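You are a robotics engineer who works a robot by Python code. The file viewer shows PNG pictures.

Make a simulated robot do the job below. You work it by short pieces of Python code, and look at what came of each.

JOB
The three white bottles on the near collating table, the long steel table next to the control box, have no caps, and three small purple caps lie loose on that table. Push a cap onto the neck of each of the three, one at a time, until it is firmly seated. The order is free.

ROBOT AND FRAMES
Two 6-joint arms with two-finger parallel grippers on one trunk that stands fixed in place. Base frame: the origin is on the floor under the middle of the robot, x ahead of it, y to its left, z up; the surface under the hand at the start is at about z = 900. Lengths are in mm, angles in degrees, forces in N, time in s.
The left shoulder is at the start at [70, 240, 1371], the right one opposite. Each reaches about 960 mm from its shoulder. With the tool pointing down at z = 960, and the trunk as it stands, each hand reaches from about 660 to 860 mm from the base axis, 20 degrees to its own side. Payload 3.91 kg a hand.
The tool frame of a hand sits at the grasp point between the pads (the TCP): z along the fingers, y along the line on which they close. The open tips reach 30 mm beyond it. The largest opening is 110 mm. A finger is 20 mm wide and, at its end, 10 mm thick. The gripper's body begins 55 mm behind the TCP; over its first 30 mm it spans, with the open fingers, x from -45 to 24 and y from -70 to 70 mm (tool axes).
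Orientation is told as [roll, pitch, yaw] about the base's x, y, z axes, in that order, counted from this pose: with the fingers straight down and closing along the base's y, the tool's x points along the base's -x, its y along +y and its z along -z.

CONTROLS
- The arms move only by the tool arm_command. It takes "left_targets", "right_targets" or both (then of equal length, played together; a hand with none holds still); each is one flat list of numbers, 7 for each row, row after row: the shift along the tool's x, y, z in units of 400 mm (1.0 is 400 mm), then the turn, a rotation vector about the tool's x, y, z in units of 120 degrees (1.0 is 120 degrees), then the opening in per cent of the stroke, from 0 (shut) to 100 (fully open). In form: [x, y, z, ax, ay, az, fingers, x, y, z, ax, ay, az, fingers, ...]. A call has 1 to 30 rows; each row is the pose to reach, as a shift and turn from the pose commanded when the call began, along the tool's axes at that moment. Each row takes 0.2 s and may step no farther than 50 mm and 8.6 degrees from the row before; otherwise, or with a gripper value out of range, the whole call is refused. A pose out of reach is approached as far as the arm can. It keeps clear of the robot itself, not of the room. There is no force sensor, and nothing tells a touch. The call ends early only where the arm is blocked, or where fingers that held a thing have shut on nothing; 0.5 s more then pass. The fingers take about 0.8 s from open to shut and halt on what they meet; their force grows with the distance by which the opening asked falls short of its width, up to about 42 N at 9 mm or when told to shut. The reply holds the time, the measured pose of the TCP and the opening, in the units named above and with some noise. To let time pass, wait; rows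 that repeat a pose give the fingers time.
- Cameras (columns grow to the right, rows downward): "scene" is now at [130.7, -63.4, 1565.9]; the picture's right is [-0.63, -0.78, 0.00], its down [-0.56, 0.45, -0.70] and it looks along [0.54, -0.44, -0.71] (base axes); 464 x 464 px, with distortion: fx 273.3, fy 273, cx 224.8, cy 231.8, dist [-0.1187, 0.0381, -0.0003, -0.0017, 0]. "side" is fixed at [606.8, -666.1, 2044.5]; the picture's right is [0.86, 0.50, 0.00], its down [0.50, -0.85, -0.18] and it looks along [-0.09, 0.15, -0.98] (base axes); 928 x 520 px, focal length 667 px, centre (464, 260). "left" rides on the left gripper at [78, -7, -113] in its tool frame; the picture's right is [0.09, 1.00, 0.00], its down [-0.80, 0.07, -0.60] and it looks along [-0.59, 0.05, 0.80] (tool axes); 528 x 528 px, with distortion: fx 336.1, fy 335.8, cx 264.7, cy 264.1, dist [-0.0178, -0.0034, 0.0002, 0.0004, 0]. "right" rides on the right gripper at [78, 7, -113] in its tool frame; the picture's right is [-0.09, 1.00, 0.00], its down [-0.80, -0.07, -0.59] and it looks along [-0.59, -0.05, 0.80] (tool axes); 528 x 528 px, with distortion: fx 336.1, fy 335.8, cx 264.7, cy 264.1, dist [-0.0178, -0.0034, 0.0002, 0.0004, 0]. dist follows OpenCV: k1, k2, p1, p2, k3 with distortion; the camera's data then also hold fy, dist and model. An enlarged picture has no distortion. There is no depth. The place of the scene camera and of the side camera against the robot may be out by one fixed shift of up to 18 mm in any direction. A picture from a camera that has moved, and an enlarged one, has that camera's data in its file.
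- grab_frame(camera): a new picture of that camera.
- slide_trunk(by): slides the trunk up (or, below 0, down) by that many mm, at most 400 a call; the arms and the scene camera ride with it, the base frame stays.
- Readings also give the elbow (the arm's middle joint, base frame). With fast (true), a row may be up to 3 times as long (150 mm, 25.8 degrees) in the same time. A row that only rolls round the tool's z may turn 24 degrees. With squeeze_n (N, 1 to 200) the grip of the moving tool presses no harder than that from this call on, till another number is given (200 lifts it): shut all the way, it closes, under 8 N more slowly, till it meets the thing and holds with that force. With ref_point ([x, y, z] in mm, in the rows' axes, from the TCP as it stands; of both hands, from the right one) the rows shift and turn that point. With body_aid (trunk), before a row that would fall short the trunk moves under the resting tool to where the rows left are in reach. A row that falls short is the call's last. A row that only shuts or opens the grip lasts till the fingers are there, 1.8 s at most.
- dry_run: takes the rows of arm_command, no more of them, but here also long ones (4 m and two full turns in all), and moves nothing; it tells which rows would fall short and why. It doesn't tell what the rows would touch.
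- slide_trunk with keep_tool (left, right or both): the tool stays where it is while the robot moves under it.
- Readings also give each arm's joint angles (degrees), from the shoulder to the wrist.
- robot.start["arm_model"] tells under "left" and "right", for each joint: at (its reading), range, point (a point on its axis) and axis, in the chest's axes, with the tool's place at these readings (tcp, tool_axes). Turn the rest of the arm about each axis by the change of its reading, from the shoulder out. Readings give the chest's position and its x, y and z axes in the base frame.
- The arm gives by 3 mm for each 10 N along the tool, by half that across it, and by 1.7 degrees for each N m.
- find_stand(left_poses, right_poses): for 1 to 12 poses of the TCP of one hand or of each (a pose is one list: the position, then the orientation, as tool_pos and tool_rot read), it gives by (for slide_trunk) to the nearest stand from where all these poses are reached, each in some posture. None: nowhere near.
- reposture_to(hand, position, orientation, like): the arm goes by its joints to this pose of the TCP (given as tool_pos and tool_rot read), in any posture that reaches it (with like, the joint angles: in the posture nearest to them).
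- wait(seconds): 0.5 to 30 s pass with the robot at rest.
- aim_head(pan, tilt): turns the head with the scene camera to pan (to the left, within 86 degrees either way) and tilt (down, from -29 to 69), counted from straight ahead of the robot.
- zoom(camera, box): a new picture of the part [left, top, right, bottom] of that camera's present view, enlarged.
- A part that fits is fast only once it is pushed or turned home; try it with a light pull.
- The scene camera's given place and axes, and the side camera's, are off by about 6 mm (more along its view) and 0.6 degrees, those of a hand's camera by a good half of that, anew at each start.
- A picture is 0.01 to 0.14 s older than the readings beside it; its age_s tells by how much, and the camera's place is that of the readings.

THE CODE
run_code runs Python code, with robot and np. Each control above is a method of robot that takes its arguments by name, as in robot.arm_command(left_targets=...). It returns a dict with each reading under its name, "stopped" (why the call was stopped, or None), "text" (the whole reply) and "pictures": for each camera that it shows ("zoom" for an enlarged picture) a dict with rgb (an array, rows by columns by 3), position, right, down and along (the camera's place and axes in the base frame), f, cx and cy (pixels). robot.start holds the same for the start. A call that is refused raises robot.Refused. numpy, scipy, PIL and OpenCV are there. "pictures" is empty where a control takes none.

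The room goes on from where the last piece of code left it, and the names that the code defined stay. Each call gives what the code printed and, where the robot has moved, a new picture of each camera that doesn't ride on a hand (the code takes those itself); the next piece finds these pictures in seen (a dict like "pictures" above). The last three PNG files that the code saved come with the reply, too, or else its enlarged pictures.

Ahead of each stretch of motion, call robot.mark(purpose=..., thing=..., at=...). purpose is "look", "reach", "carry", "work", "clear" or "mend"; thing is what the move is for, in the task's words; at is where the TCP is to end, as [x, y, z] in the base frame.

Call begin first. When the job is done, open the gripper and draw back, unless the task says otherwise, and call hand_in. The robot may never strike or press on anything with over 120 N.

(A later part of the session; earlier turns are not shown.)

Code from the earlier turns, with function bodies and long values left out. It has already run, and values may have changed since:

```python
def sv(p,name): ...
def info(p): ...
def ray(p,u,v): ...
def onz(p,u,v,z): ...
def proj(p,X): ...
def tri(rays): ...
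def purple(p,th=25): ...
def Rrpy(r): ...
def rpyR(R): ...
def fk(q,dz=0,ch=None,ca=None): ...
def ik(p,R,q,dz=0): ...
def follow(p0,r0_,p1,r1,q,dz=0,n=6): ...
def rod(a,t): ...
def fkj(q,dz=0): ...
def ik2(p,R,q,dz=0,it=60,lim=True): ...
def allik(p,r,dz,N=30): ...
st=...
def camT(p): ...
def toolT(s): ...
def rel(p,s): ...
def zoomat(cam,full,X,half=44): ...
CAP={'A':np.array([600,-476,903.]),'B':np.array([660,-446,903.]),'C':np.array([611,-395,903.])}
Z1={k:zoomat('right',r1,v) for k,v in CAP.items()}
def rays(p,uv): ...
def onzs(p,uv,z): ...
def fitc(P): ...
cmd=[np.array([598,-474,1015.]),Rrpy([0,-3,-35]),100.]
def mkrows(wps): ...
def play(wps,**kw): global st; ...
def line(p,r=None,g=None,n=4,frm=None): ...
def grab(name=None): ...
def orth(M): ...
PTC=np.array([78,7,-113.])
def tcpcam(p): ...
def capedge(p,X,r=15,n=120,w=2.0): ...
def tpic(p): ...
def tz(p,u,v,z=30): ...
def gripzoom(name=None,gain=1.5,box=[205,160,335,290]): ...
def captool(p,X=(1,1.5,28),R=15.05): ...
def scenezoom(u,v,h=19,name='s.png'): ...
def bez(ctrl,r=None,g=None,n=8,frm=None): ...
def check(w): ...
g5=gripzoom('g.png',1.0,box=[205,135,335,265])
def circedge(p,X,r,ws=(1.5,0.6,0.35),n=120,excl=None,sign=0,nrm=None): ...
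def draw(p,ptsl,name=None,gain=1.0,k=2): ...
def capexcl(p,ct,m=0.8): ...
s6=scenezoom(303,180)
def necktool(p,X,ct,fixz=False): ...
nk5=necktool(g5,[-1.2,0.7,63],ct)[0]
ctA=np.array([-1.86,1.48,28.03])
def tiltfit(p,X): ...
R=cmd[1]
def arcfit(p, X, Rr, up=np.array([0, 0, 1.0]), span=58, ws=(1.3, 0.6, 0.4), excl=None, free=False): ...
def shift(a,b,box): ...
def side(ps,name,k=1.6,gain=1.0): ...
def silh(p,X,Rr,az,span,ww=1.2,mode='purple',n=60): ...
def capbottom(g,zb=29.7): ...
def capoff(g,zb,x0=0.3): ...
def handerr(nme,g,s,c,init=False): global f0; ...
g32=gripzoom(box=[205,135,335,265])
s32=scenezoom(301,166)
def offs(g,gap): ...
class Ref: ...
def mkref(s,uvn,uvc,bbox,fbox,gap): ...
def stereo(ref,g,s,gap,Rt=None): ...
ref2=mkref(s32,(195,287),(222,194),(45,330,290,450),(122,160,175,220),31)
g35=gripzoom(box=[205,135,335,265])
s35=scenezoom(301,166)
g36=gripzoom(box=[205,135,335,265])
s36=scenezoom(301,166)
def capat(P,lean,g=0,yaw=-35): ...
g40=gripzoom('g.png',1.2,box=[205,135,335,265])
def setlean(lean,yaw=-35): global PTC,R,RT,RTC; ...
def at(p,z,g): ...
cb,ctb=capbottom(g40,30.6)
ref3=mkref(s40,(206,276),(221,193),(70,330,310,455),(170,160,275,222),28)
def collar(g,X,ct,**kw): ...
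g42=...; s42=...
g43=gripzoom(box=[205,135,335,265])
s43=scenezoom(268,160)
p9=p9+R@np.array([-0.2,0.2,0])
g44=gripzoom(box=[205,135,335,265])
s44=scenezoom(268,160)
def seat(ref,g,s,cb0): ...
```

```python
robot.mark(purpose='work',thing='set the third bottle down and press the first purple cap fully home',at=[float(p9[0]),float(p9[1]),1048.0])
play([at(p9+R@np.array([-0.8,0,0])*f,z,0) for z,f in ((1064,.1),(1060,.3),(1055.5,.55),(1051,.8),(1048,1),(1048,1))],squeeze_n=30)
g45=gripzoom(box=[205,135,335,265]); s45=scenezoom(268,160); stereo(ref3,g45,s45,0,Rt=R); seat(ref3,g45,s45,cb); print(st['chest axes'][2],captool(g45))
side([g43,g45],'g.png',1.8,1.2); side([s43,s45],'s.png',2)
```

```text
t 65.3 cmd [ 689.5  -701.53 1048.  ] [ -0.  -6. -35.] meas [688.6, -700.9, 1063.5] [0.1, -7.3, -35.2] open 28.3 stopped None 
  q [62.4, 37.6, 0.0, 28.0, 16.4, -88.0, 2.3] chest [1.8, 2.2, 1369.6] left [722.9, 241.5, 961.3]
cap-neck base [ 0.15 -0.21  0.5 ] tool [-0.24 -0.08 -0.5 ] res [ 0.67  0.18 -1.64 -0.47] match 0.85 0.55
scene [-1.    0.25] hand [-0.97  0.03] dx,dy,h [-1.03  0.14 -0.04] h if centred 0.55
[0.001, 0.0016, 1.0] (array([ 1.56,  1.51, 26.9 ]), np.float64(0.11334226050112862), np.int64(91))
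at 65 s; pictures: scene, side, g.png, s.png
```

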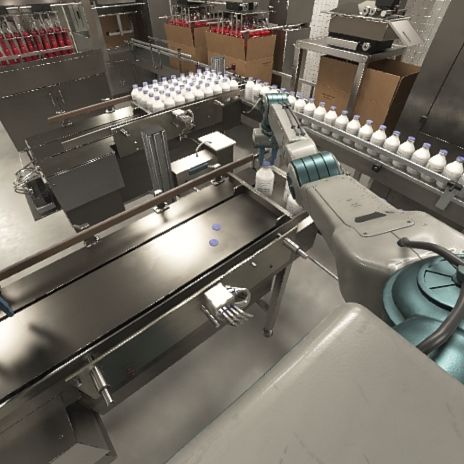

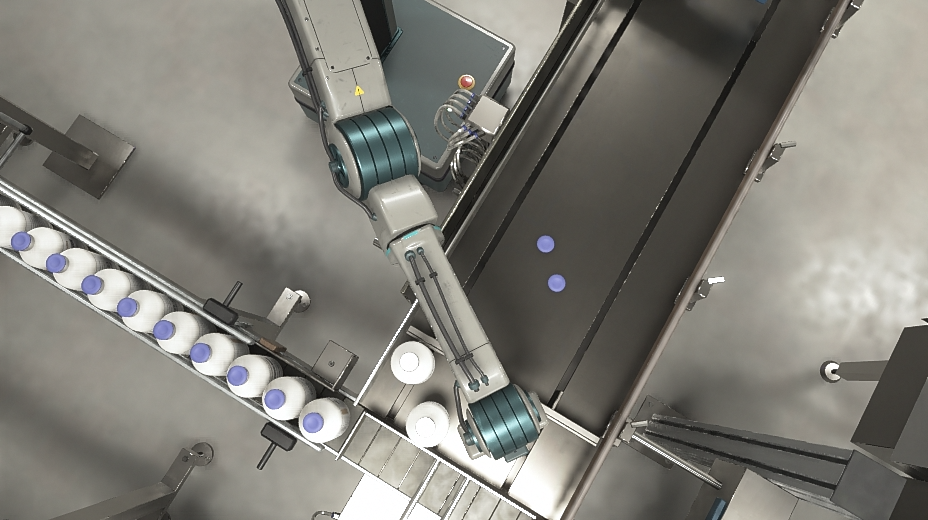

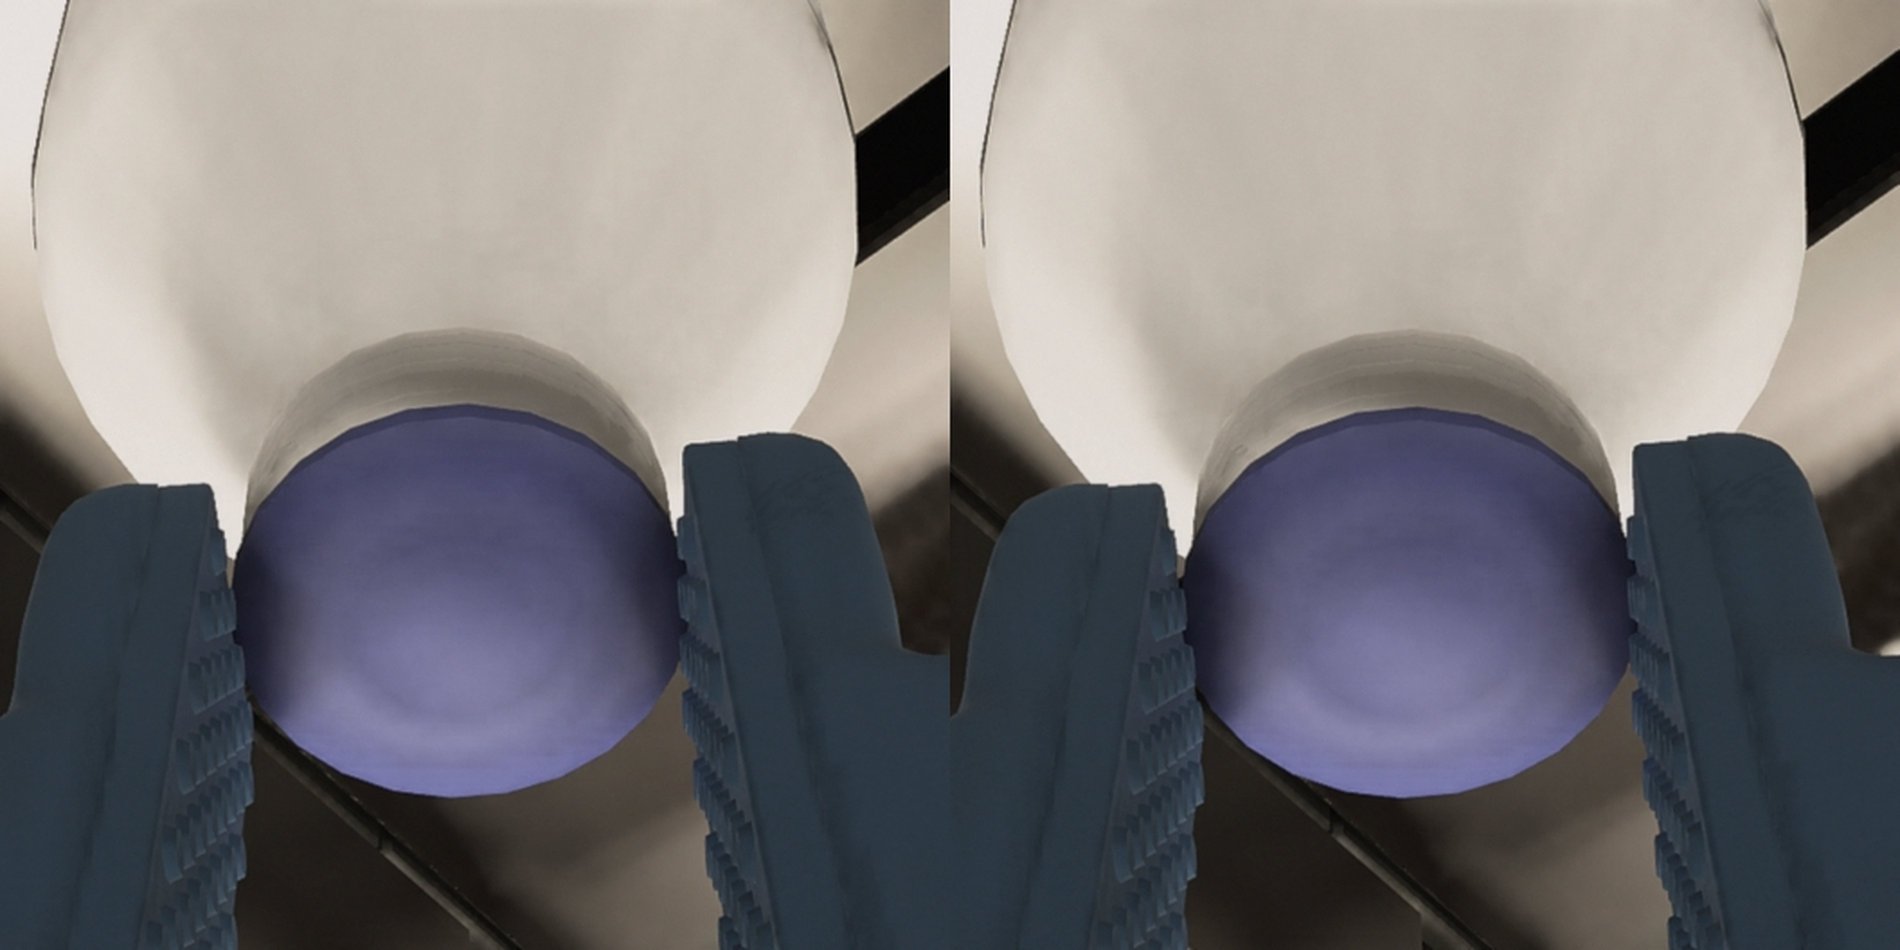

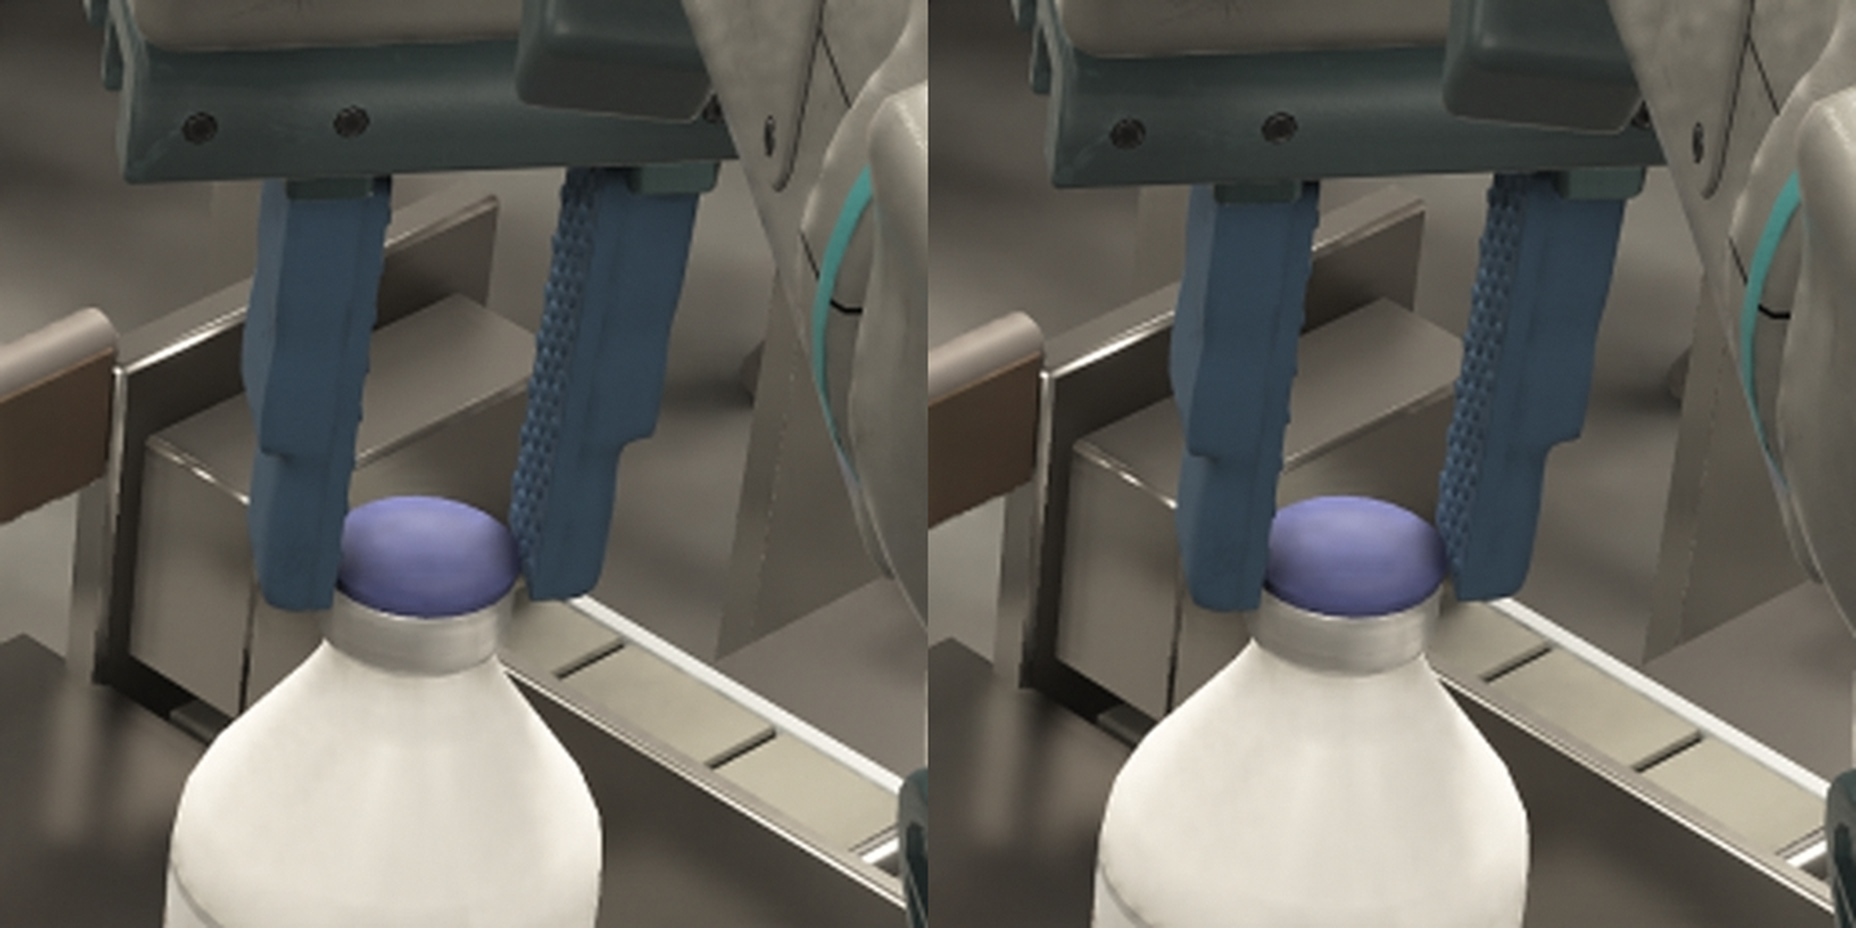

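```python
robot.mark(purpose='clear',thing='first purple cap, seated on the third bottle',at=[float(p9[0]),float(p9[1]),1072.0])
play([at(p9,z,0) for z in (1054,1060,1063)]+[at(p9,1063,40)])
g46=gripzoom(box=[205,135,335,265]); s46=scenezoom(268,160); seat(ref3,g46,s46,cb)
robot.mark(purpose='reach',thing='second purple cap',at=[659.9,-449.7,930.4])
w=[at(p9,1072,40)]; w+=bez([[689,-699,1115],[672,-570,1100],[660,-450,1030],[659.9,-449.7,936]],r=[0,0,-35],n=11,frm=w[0])
setlean(0); w+=[at([659.9,-449.7],933.5,40)]
print(robot.dry_run(right_targets=mkrows(w))['text'])
if st['right_opening']>40: play(w)
g47=gripzoom('g.png',1.4,box=[205,135,335,265]); print(captool(g47))
s47=scenezoom(268,160); print([shift(s46,s47,b) for b in [(70,360,130,455),(0,140,120,350)]])
```

```text
t 66.7 cmd [ 688.85 -701.07 1063.  ] [ -0.  -6. -35.] meas [687.2, -702.1, 1062.5] [0.1, -5.9, -35.0] open 44.3 stopped None 
  q [61.9, 37.7, 0.0, 29.5, 16.7, -90.2, 2.6] chest [4.1, -2.8, 1369.9] left [724.5, 238.8, 960.3]
scene [-0.81  0.52] hand [ 1.88 -0.02] dx,dy,h [2.94 0.72 2.18] h if centred 0.4
every row is in reach
t 70.4 cmd [ 659.9 -449.7  933.5] [  0.   0. -35.] meas [659.1, -450.3, 934.0] [-0.1, 0.1, -35.0] open 44.3 stopped None 
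  q [35.0, 21.4, 0.0, 66.1, 17.6, -102.2, 26.3] chest [6.0, -0.4, 1371.0] left [725.0, 240.0, 959.7]
(array([ 0.68,  1.72, 32.84]), np.float64(0.06315085223937429), np.int64(116))
[array([2.01, 0.95, 0.99]), array([1.87, 1.18, 0.9 ])]
at 70 s; pictures: scene, side, g.png, s.png
```

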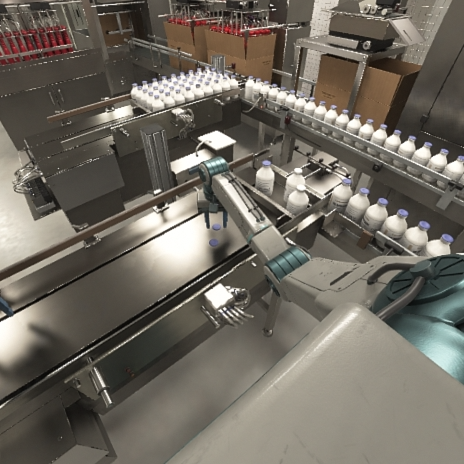

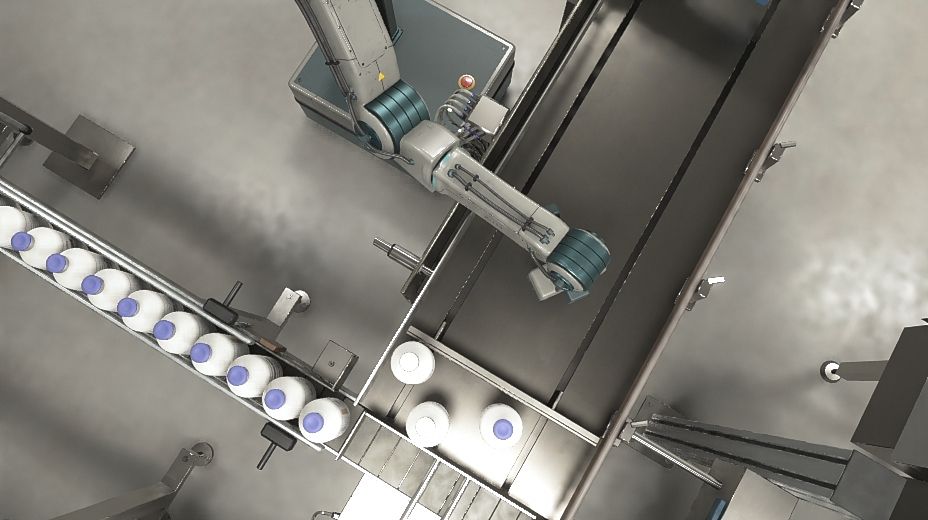

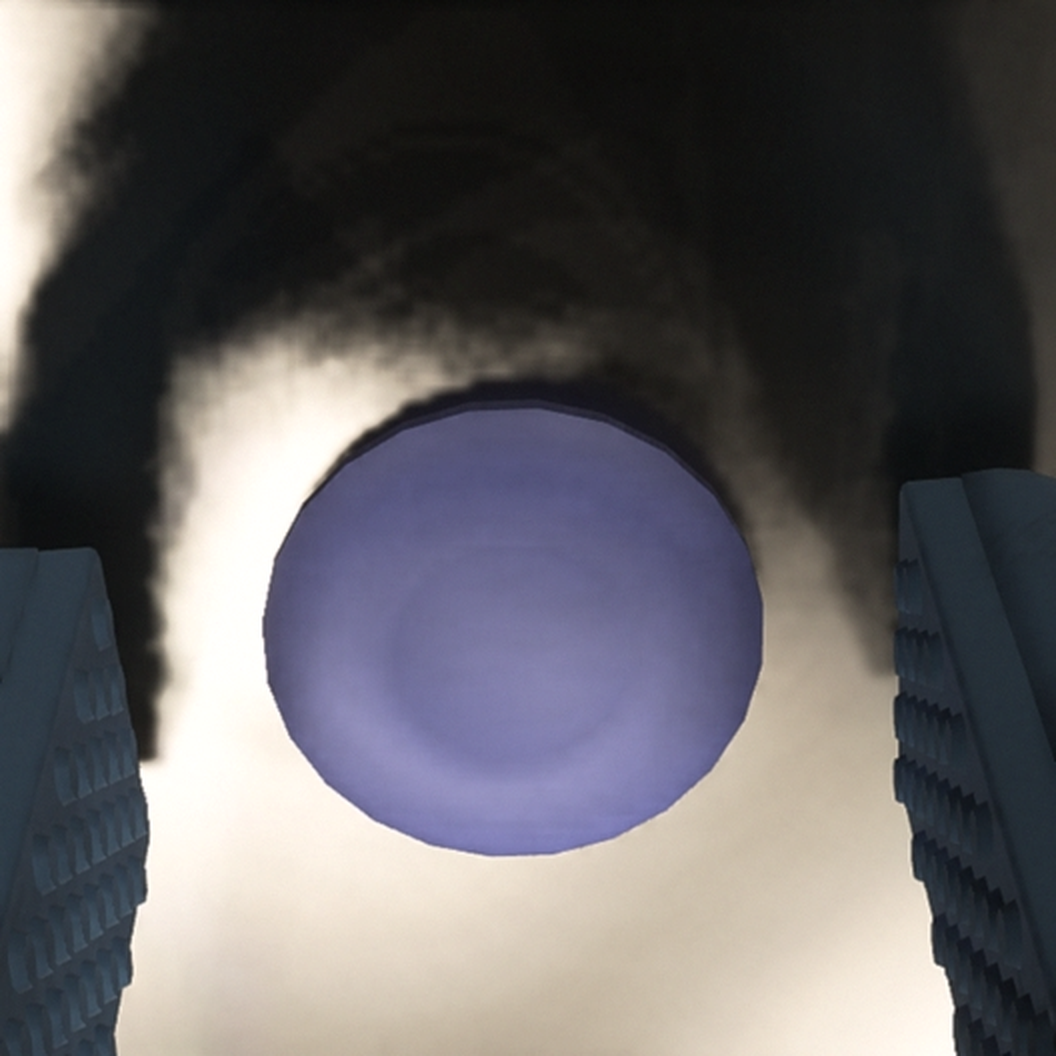

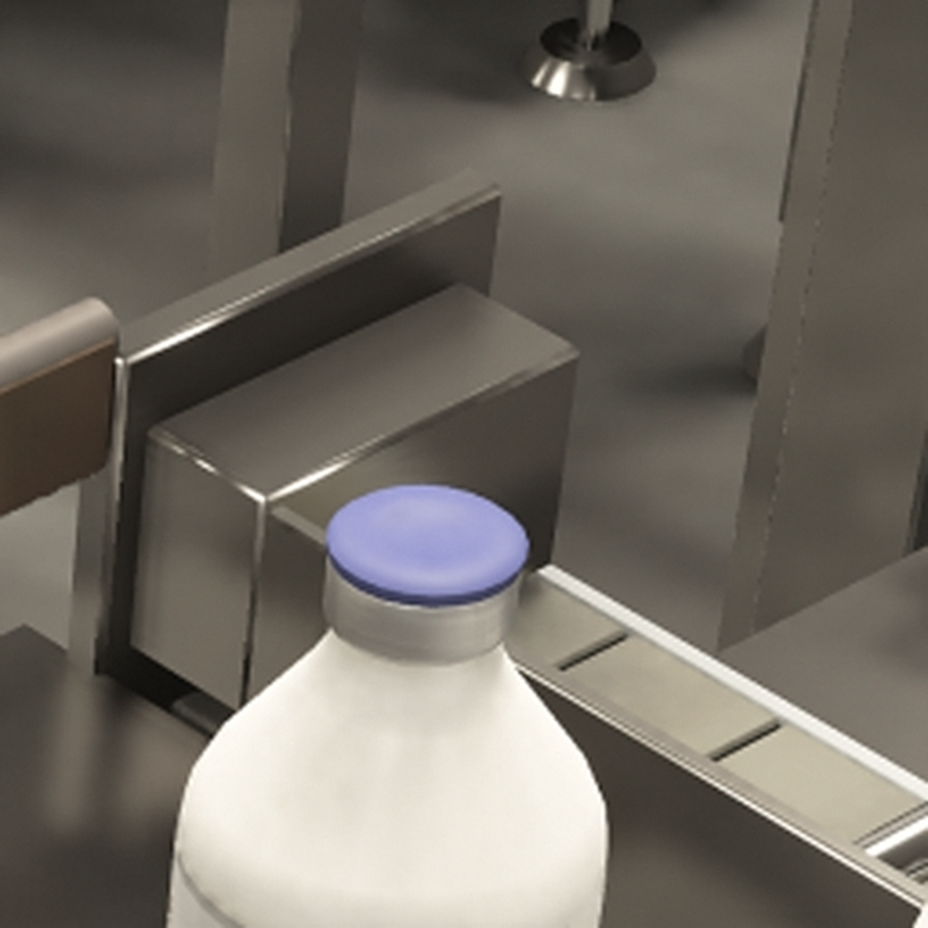

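```python
def phase(p,pts,X,Rw=np.eye(3)):
    P=onzs(p,pts,X[2]); c,_=fitc(P[:,:2]); d=np.c_[P[:,:2]-c[:2],np.zeros(len(P))]@Rw.T; r=np.linalg.norm(d,axis=1)-c[2]; t=np.arctan2(d[:,1],d[:,0]); ok=np.abs(r)<0.3
    A_=[(abs((r[ok]*np.exp(1j*k*t[ok])).mean()),k) for k in range(12,40)]; k=max(A_)[1]
    return k,round(np.degrees(np.angle((r[ok]*np.exp(1j*k*t[ok])).mean()))/k%(360/k),1),round(max(A_)[0],3)
for k in 'ABC': print(k,phase(Z1[k],capedge(Z1[k],CAP[k]+[-1,-2,-1],n=360)[0],[0,0,902]))
for nme,g,ln,X0,ct in [('1',g5,0,nk5,ctA),('2',g32,0,[-0.65,1.14,61.5],np.array([0.9,1.5,28.8])),('3',g40,6,[-2.05,.7,58.64],np.array([0.5,1.5,29]))]:
    setlean(ln); tp=tpic(g); pts=circedge(tp,X0,13.8,n=360,excl=capexcl(g,ct,0.5))[0]; print(nme,phase(tp,pts,X0,R))
setlean(0)
pB=cmd[0]+R@np.array([0.1,0.2,0])
play([at(pB,931,40),at(pB,929.6,40),at(pB,929.6,0)],squeeze_n=25)
g48=gripzoom('g.png',1.4,box=[205,135,335,265]); print(captool(g48),tiltfit(g48,captool(g48)[0]),st['chest axes'][2])
```

```text
A (24, np.float64(14.8), np.float64(0.023))
B (24, np.float64(14.8), np.float64(0.025))
C (24, np.float64(14.8), np.float64(0.025))
1 (24, np.float64(0.0), np.float64(0.022))
2 (24, np.float64(5.4), np.float64(0.022))
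3 (24, np.float64(3.6), np.float64(0.024))
t 72.5 cmd [ 659.93 -449.48  929.6 ] [  0.   0. -35.] meas [660.1, -450.2, 931.0] [-0.2, 0.2, -34.9] open 28.4 stopped None 
  q [35.1, 21.2, 0.0, 65.3, 17.5, -101.8, 26.2] chest [5.5, -0.2, 1371.1] left [724.6, 240.1, 959.8]
(array([ 0.82,  1.48, 28.67]), np.float64(0.07394436525340053), np.int64(101)) (array([ 0.52,  1.46, 29.27]), array([-0.77, -0.05]), np.float64(0.06524422408896656)) [0.0034, -0.0005, 1.0]
at 73 s; pictures: scene, side, g.png
```

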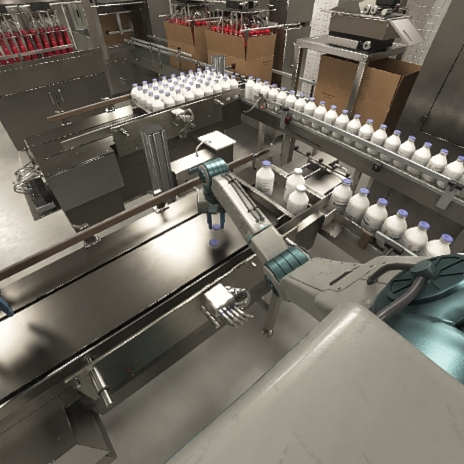

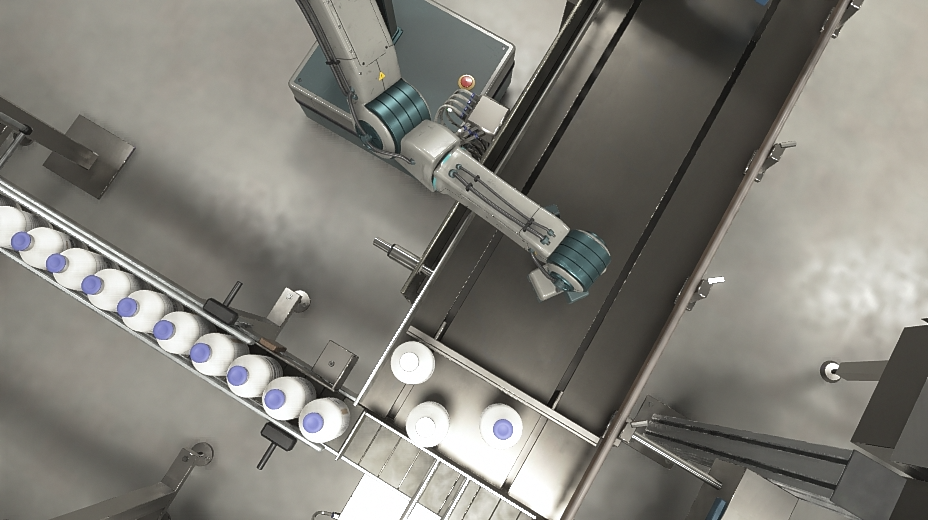

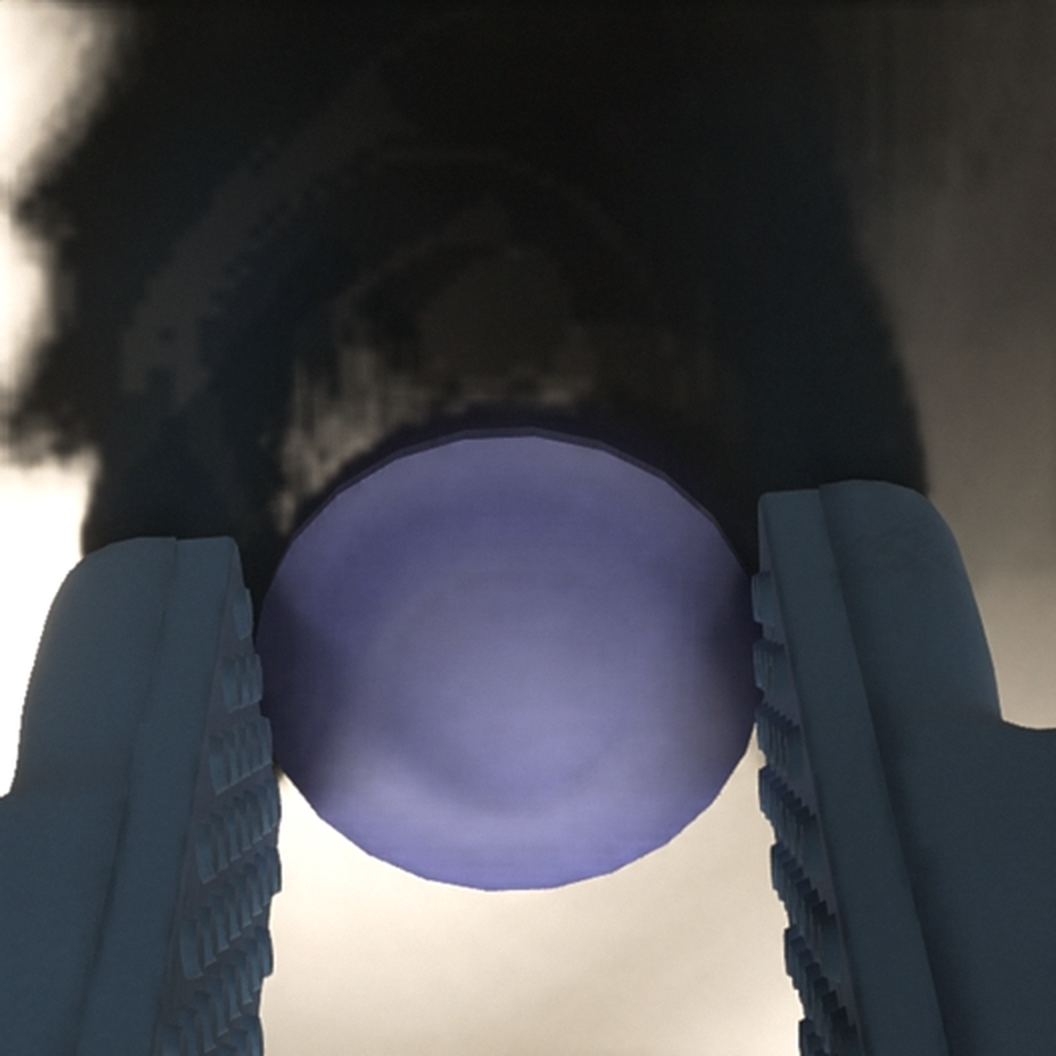

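```python
p8=np.array([591.3,-759.8,0])
robot.mark(purpose='carry',thing='second purple cap to the neck of the second white bottle',at=[591.3,-759.8,1064.6])
w=bez([[662,-453,1030],[632,-570,1125],[593,-752,1130],[591.3,-759.8,1078]],n=11)+[at(p8,1072.5,0),at(p8,1070,0)]
t=robot.dry_run(right_targets=mkrows(w))['text']; print(t,[np.round(a[0]).tolist() for a in w])
if t.startswith('every row'): play(w)
g49=gripzoom('g.png',1.2,box=[205,135,335,265]); s49=scenezoom(301,166); cb,ctb=capbottom(g49,30.4); print(cb,ctb)
D=stereo(ref2,g49,s49,5,Rt=R); print([shift(s32,s49,b) for b in [(45,330,290,450),(330,260,440,400)]])
```

```text
every row is in reach [[660.0, -452.0, 949.0], [658.0, -461.0, 978.0], [654.0, -481.0, 1010.0], [647.0, -512.0, 1042.0], [638.0, -551.0, 1069.0], [628.0, -595.0, 1089.0], [618.0, -641.0, 1102.0], [608.0, -684.0, 1107.0], [600.0, -722.0, 1105.0], [594.0, -749.0, 1094.0], [591.0, -760.0, 1078.0], [591.0, -760.0, 1072.0], [591.0, -760.0, 1070.0]]
t 76.2 cmd [ 591.3 -759.8 1070. ] [  0.   0. -35.] meas [591.8, -759.4, 1071.1] [-0.2, 0.2, -34.9] open 28.4 stopped None 
  q [52.5, 47.4, 0.0, 39.1, 26.9, -100.4, -0.5] chest [5.7, -2.6, 1370.4] left [724.9, 239.7, 959.8]
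[ 1.09  1.74 30.4 ] [ 1.79  1.6  27.08]
cap-neck base [-0.91  0.78  6.52] tool [ 1.2   0.12 -6.52] res [ 0.12  0.05 -0.27 -0.11] match 0.99 0.69
[array([-0.26,  0.08,  0.99]), array([-0.34,  0.07,  1.  ])]
at 76 s; pictures: scene, side, g.png, s.png
```

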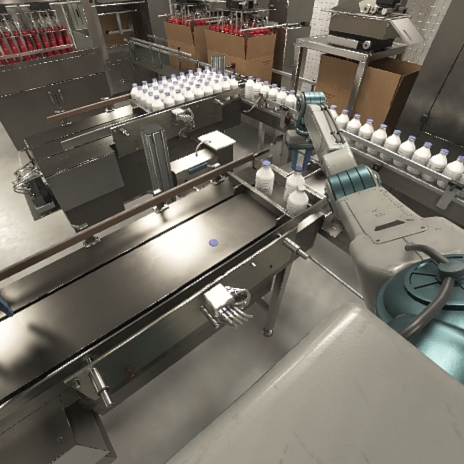

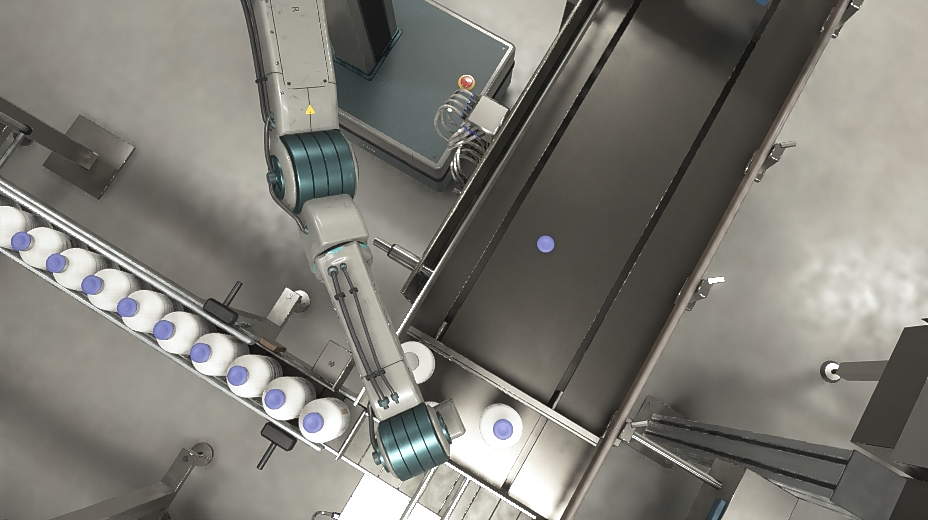

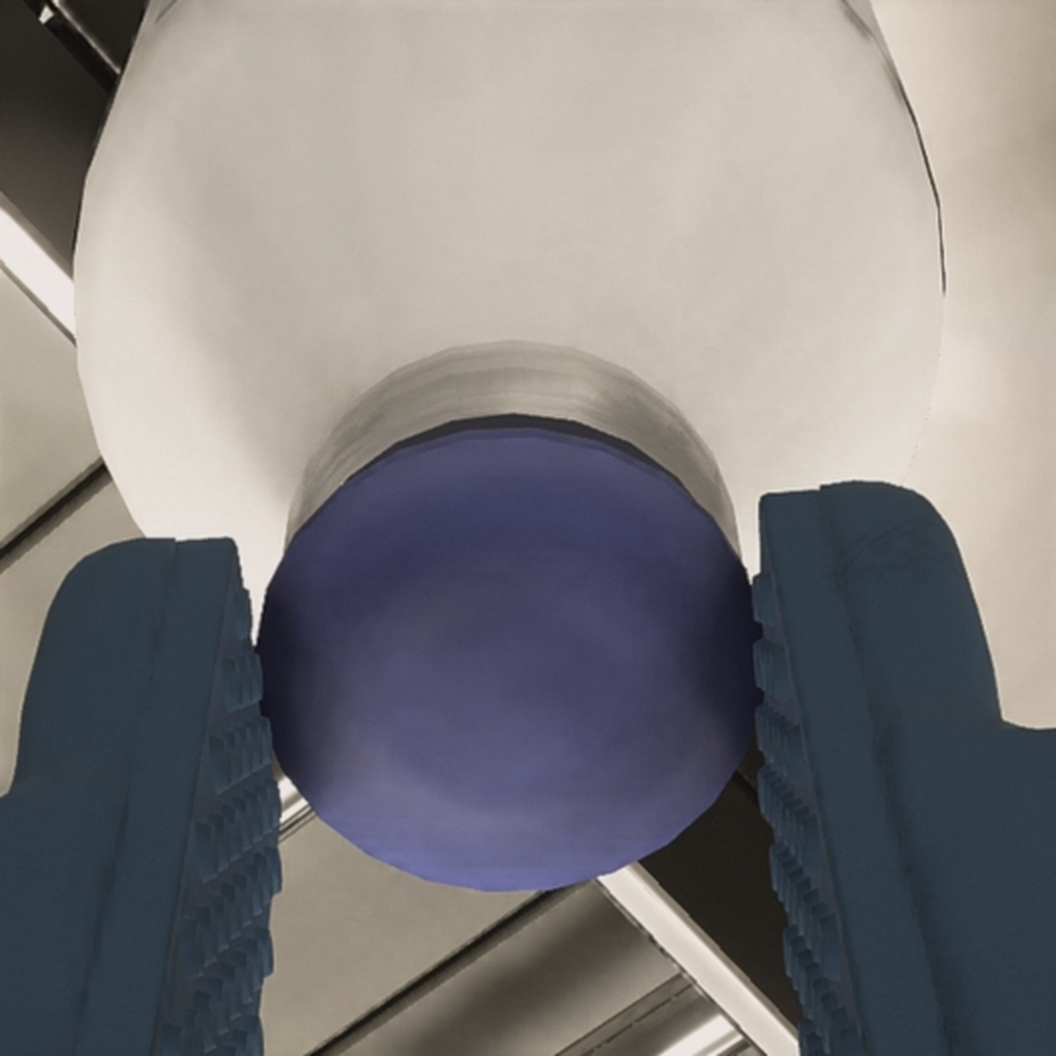

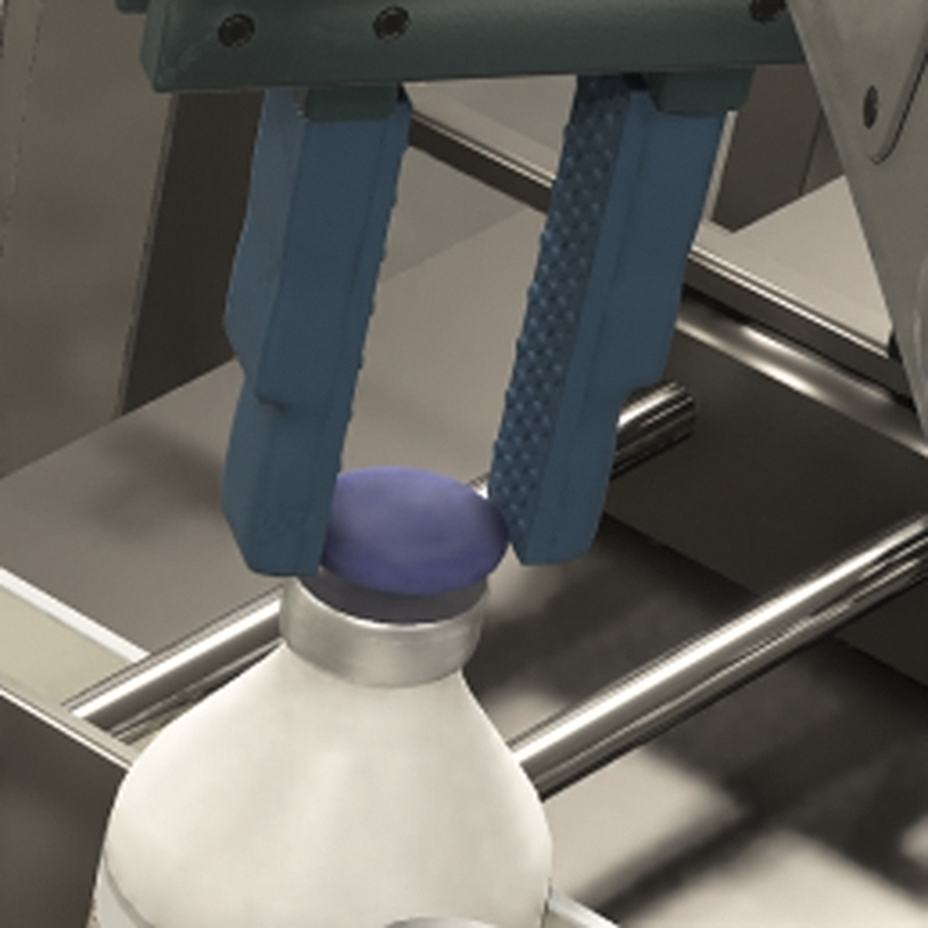

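```python
cb=np.array([0.34,1.46,30.5]); D=stereo(ref2,g49,s49,5,Rt=R)
p8=p8-np.r_[D[:2],0]*0.7
play([at(p8,1067.5,0),at(p8,1065.7,0)])
g50=gripzoom('g.png',1.2,box=[205,135,335,265]); s50=scenezoom(301,166); D=stereo(ref2,g50,s50,1.5,Rt=R)
print([shift(s49,s50,b) for b in [(45,330,290,450),(330,260,440,400)]],st['chest axes'][2])
```

```text
cap-neck base [-0.32 -0.01  5.93] tool [ 0.25 -0.19 -5.93] res [ 0.2   0.08 -0.46 -0.19] match 0.99 0.69
t 77.1 cmd [ 591.52 -759.79 1065.7 ] [  0.   0. -35.] meas [592.1, -758.5, 1064.9] [-0.2, 0.3, -34.9] open 28.4 stopped None 
  q [52.2, 47.3, 0.0, 38.8, 27.1, -99.8, -0.6] chest [5.7, -2.7, 1370.4] left [724.9, 239.6, 959.8]
cap-neck base [-0.82  0.09  0.91] tool [ 0.73 -0.39 -0.91] res [ 0.4   0.18 -0.96 -0.42] match 0.99 0.68
[array([-0.03, -0.01,  1.  ]), array([-0.  , -0.01,  1.  ])] [0.0037, -0.0017, 1.0]
at 77 s; pictures: scene, side, g.png, s.png
```

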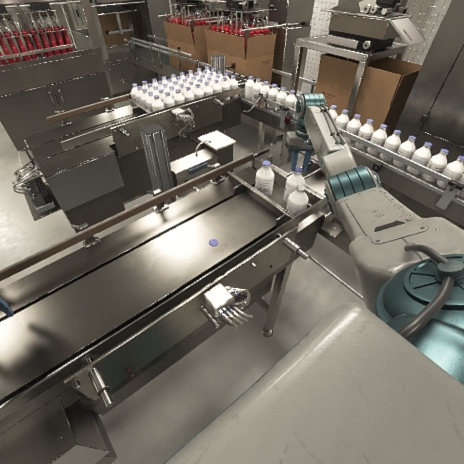

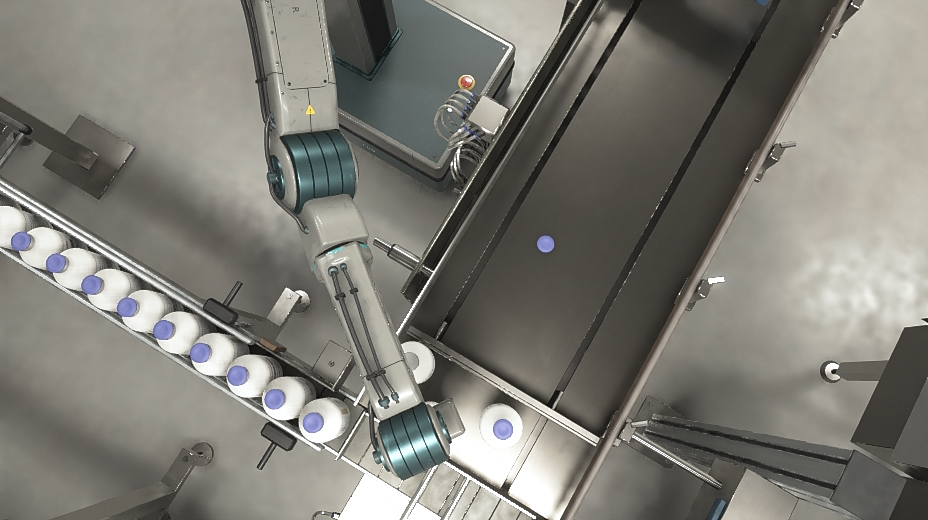

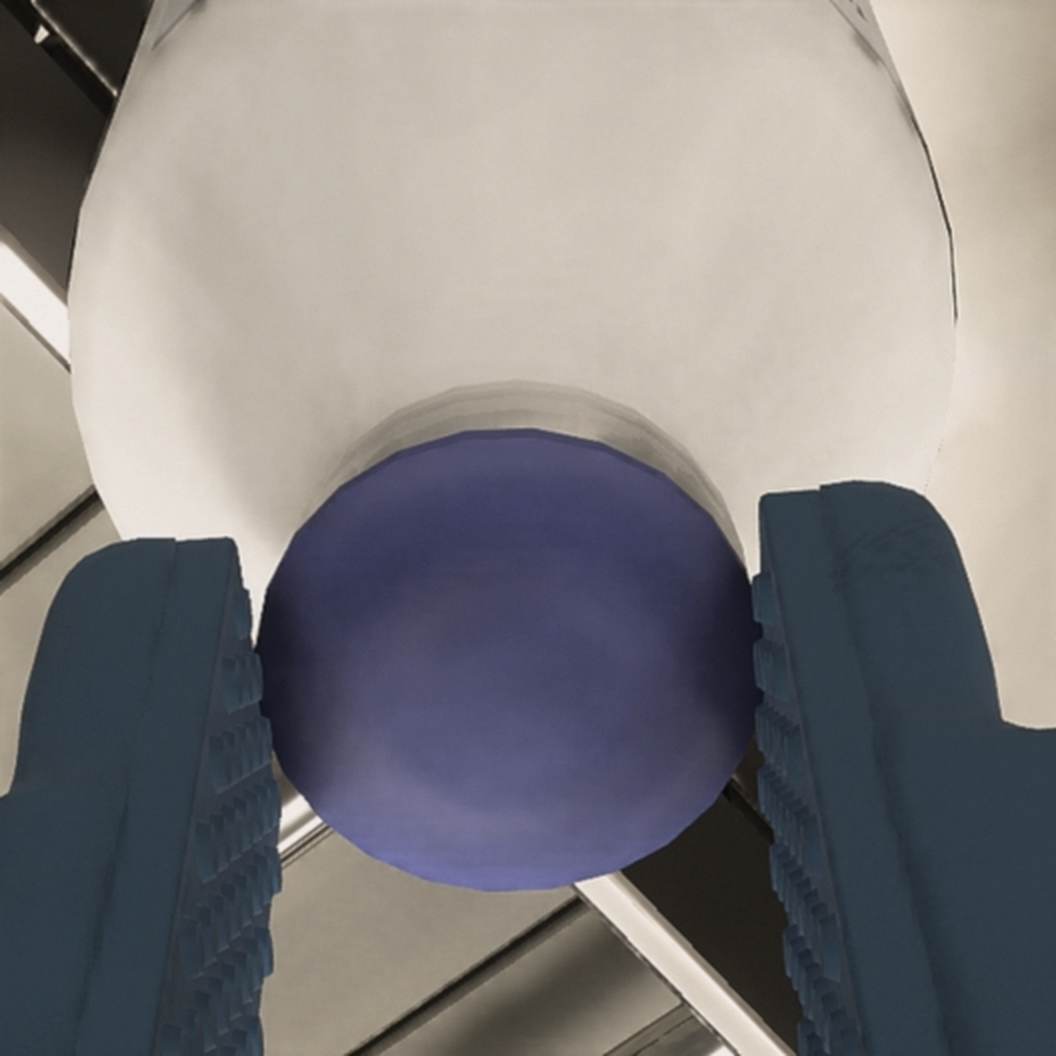

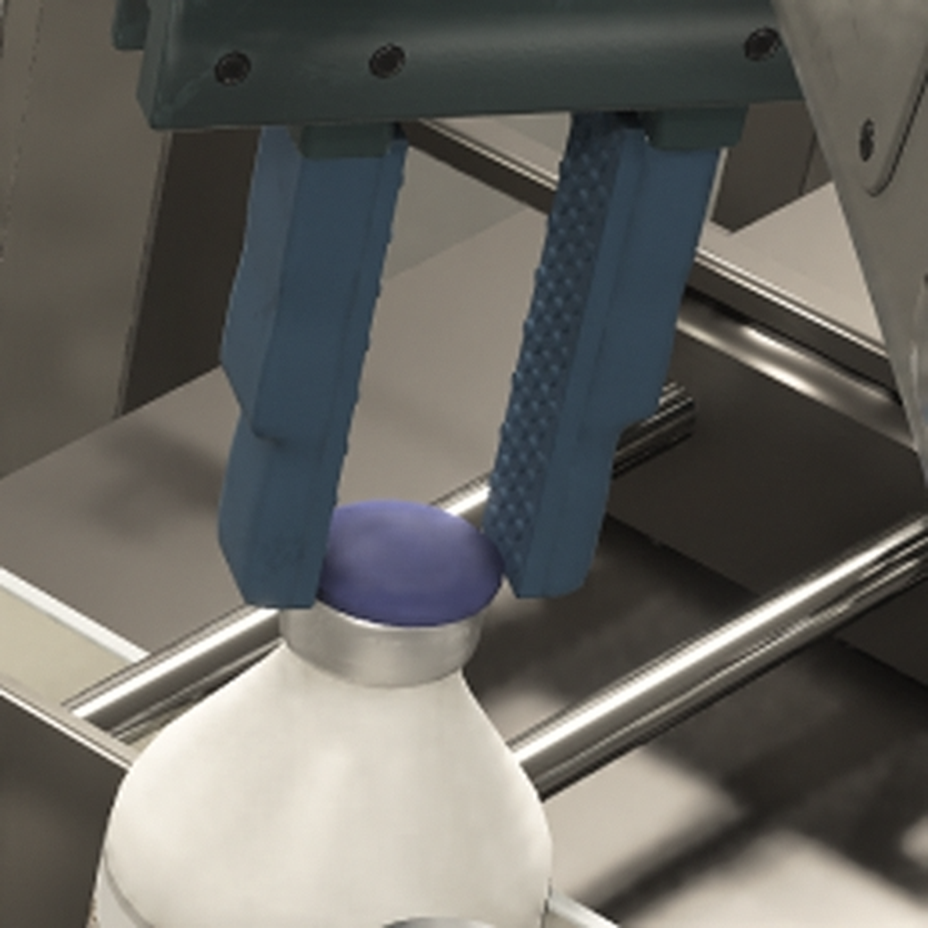

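```python
p7=np.array([521.4,-689.5,0])
robot.mark(purpose='carry',thing='second purple cap to the neck of the nearest white bottle',at=[521.4,-689.5,1064.6])
w=bez([[590,-758,1100],[523,-691,1102],[521.4,-689.5,1076]],n=6)+[at(p7,1071.5,0),at(p7,1068.5,0),at(p7,1066.5,0)]
play(w)
g51=gripzoom('g.png',1.2,box=[205,135,335,265]); s51=scenezoom(303,180); offs(g51,2.0)
print([shift(s6,s51,b) for b in [(50,365,135,445),(235,375,295,445),(15,190,90,360)]],st['chest axes'][2])
```

```text
t 79.4 cmd [ 521.4 -689.5 1066.5] [  0.   0. -35.] meas [520.4, -690.4, 1067.6] [0.1, 0.1, -35.0] open 28.4 stopped None 
  q [24.8, 57.3, 0.0, 73.4, 52.5, -105.0, 20.7] chest [5.2, -2.6, 1370.4] left [724.9, 239.5, 959.8]
cap - neck [ 1.39 -0.12] fit (0.048, 60)
[array([0.29, 0.32, 0.98]), array([0.15, 0.35, 0.99]), array([0.12, 0.14, 0.99])] [0.0033, -0.0016, 1.0]
at 79 s; pictures: scene, side, g.png, s.png
```

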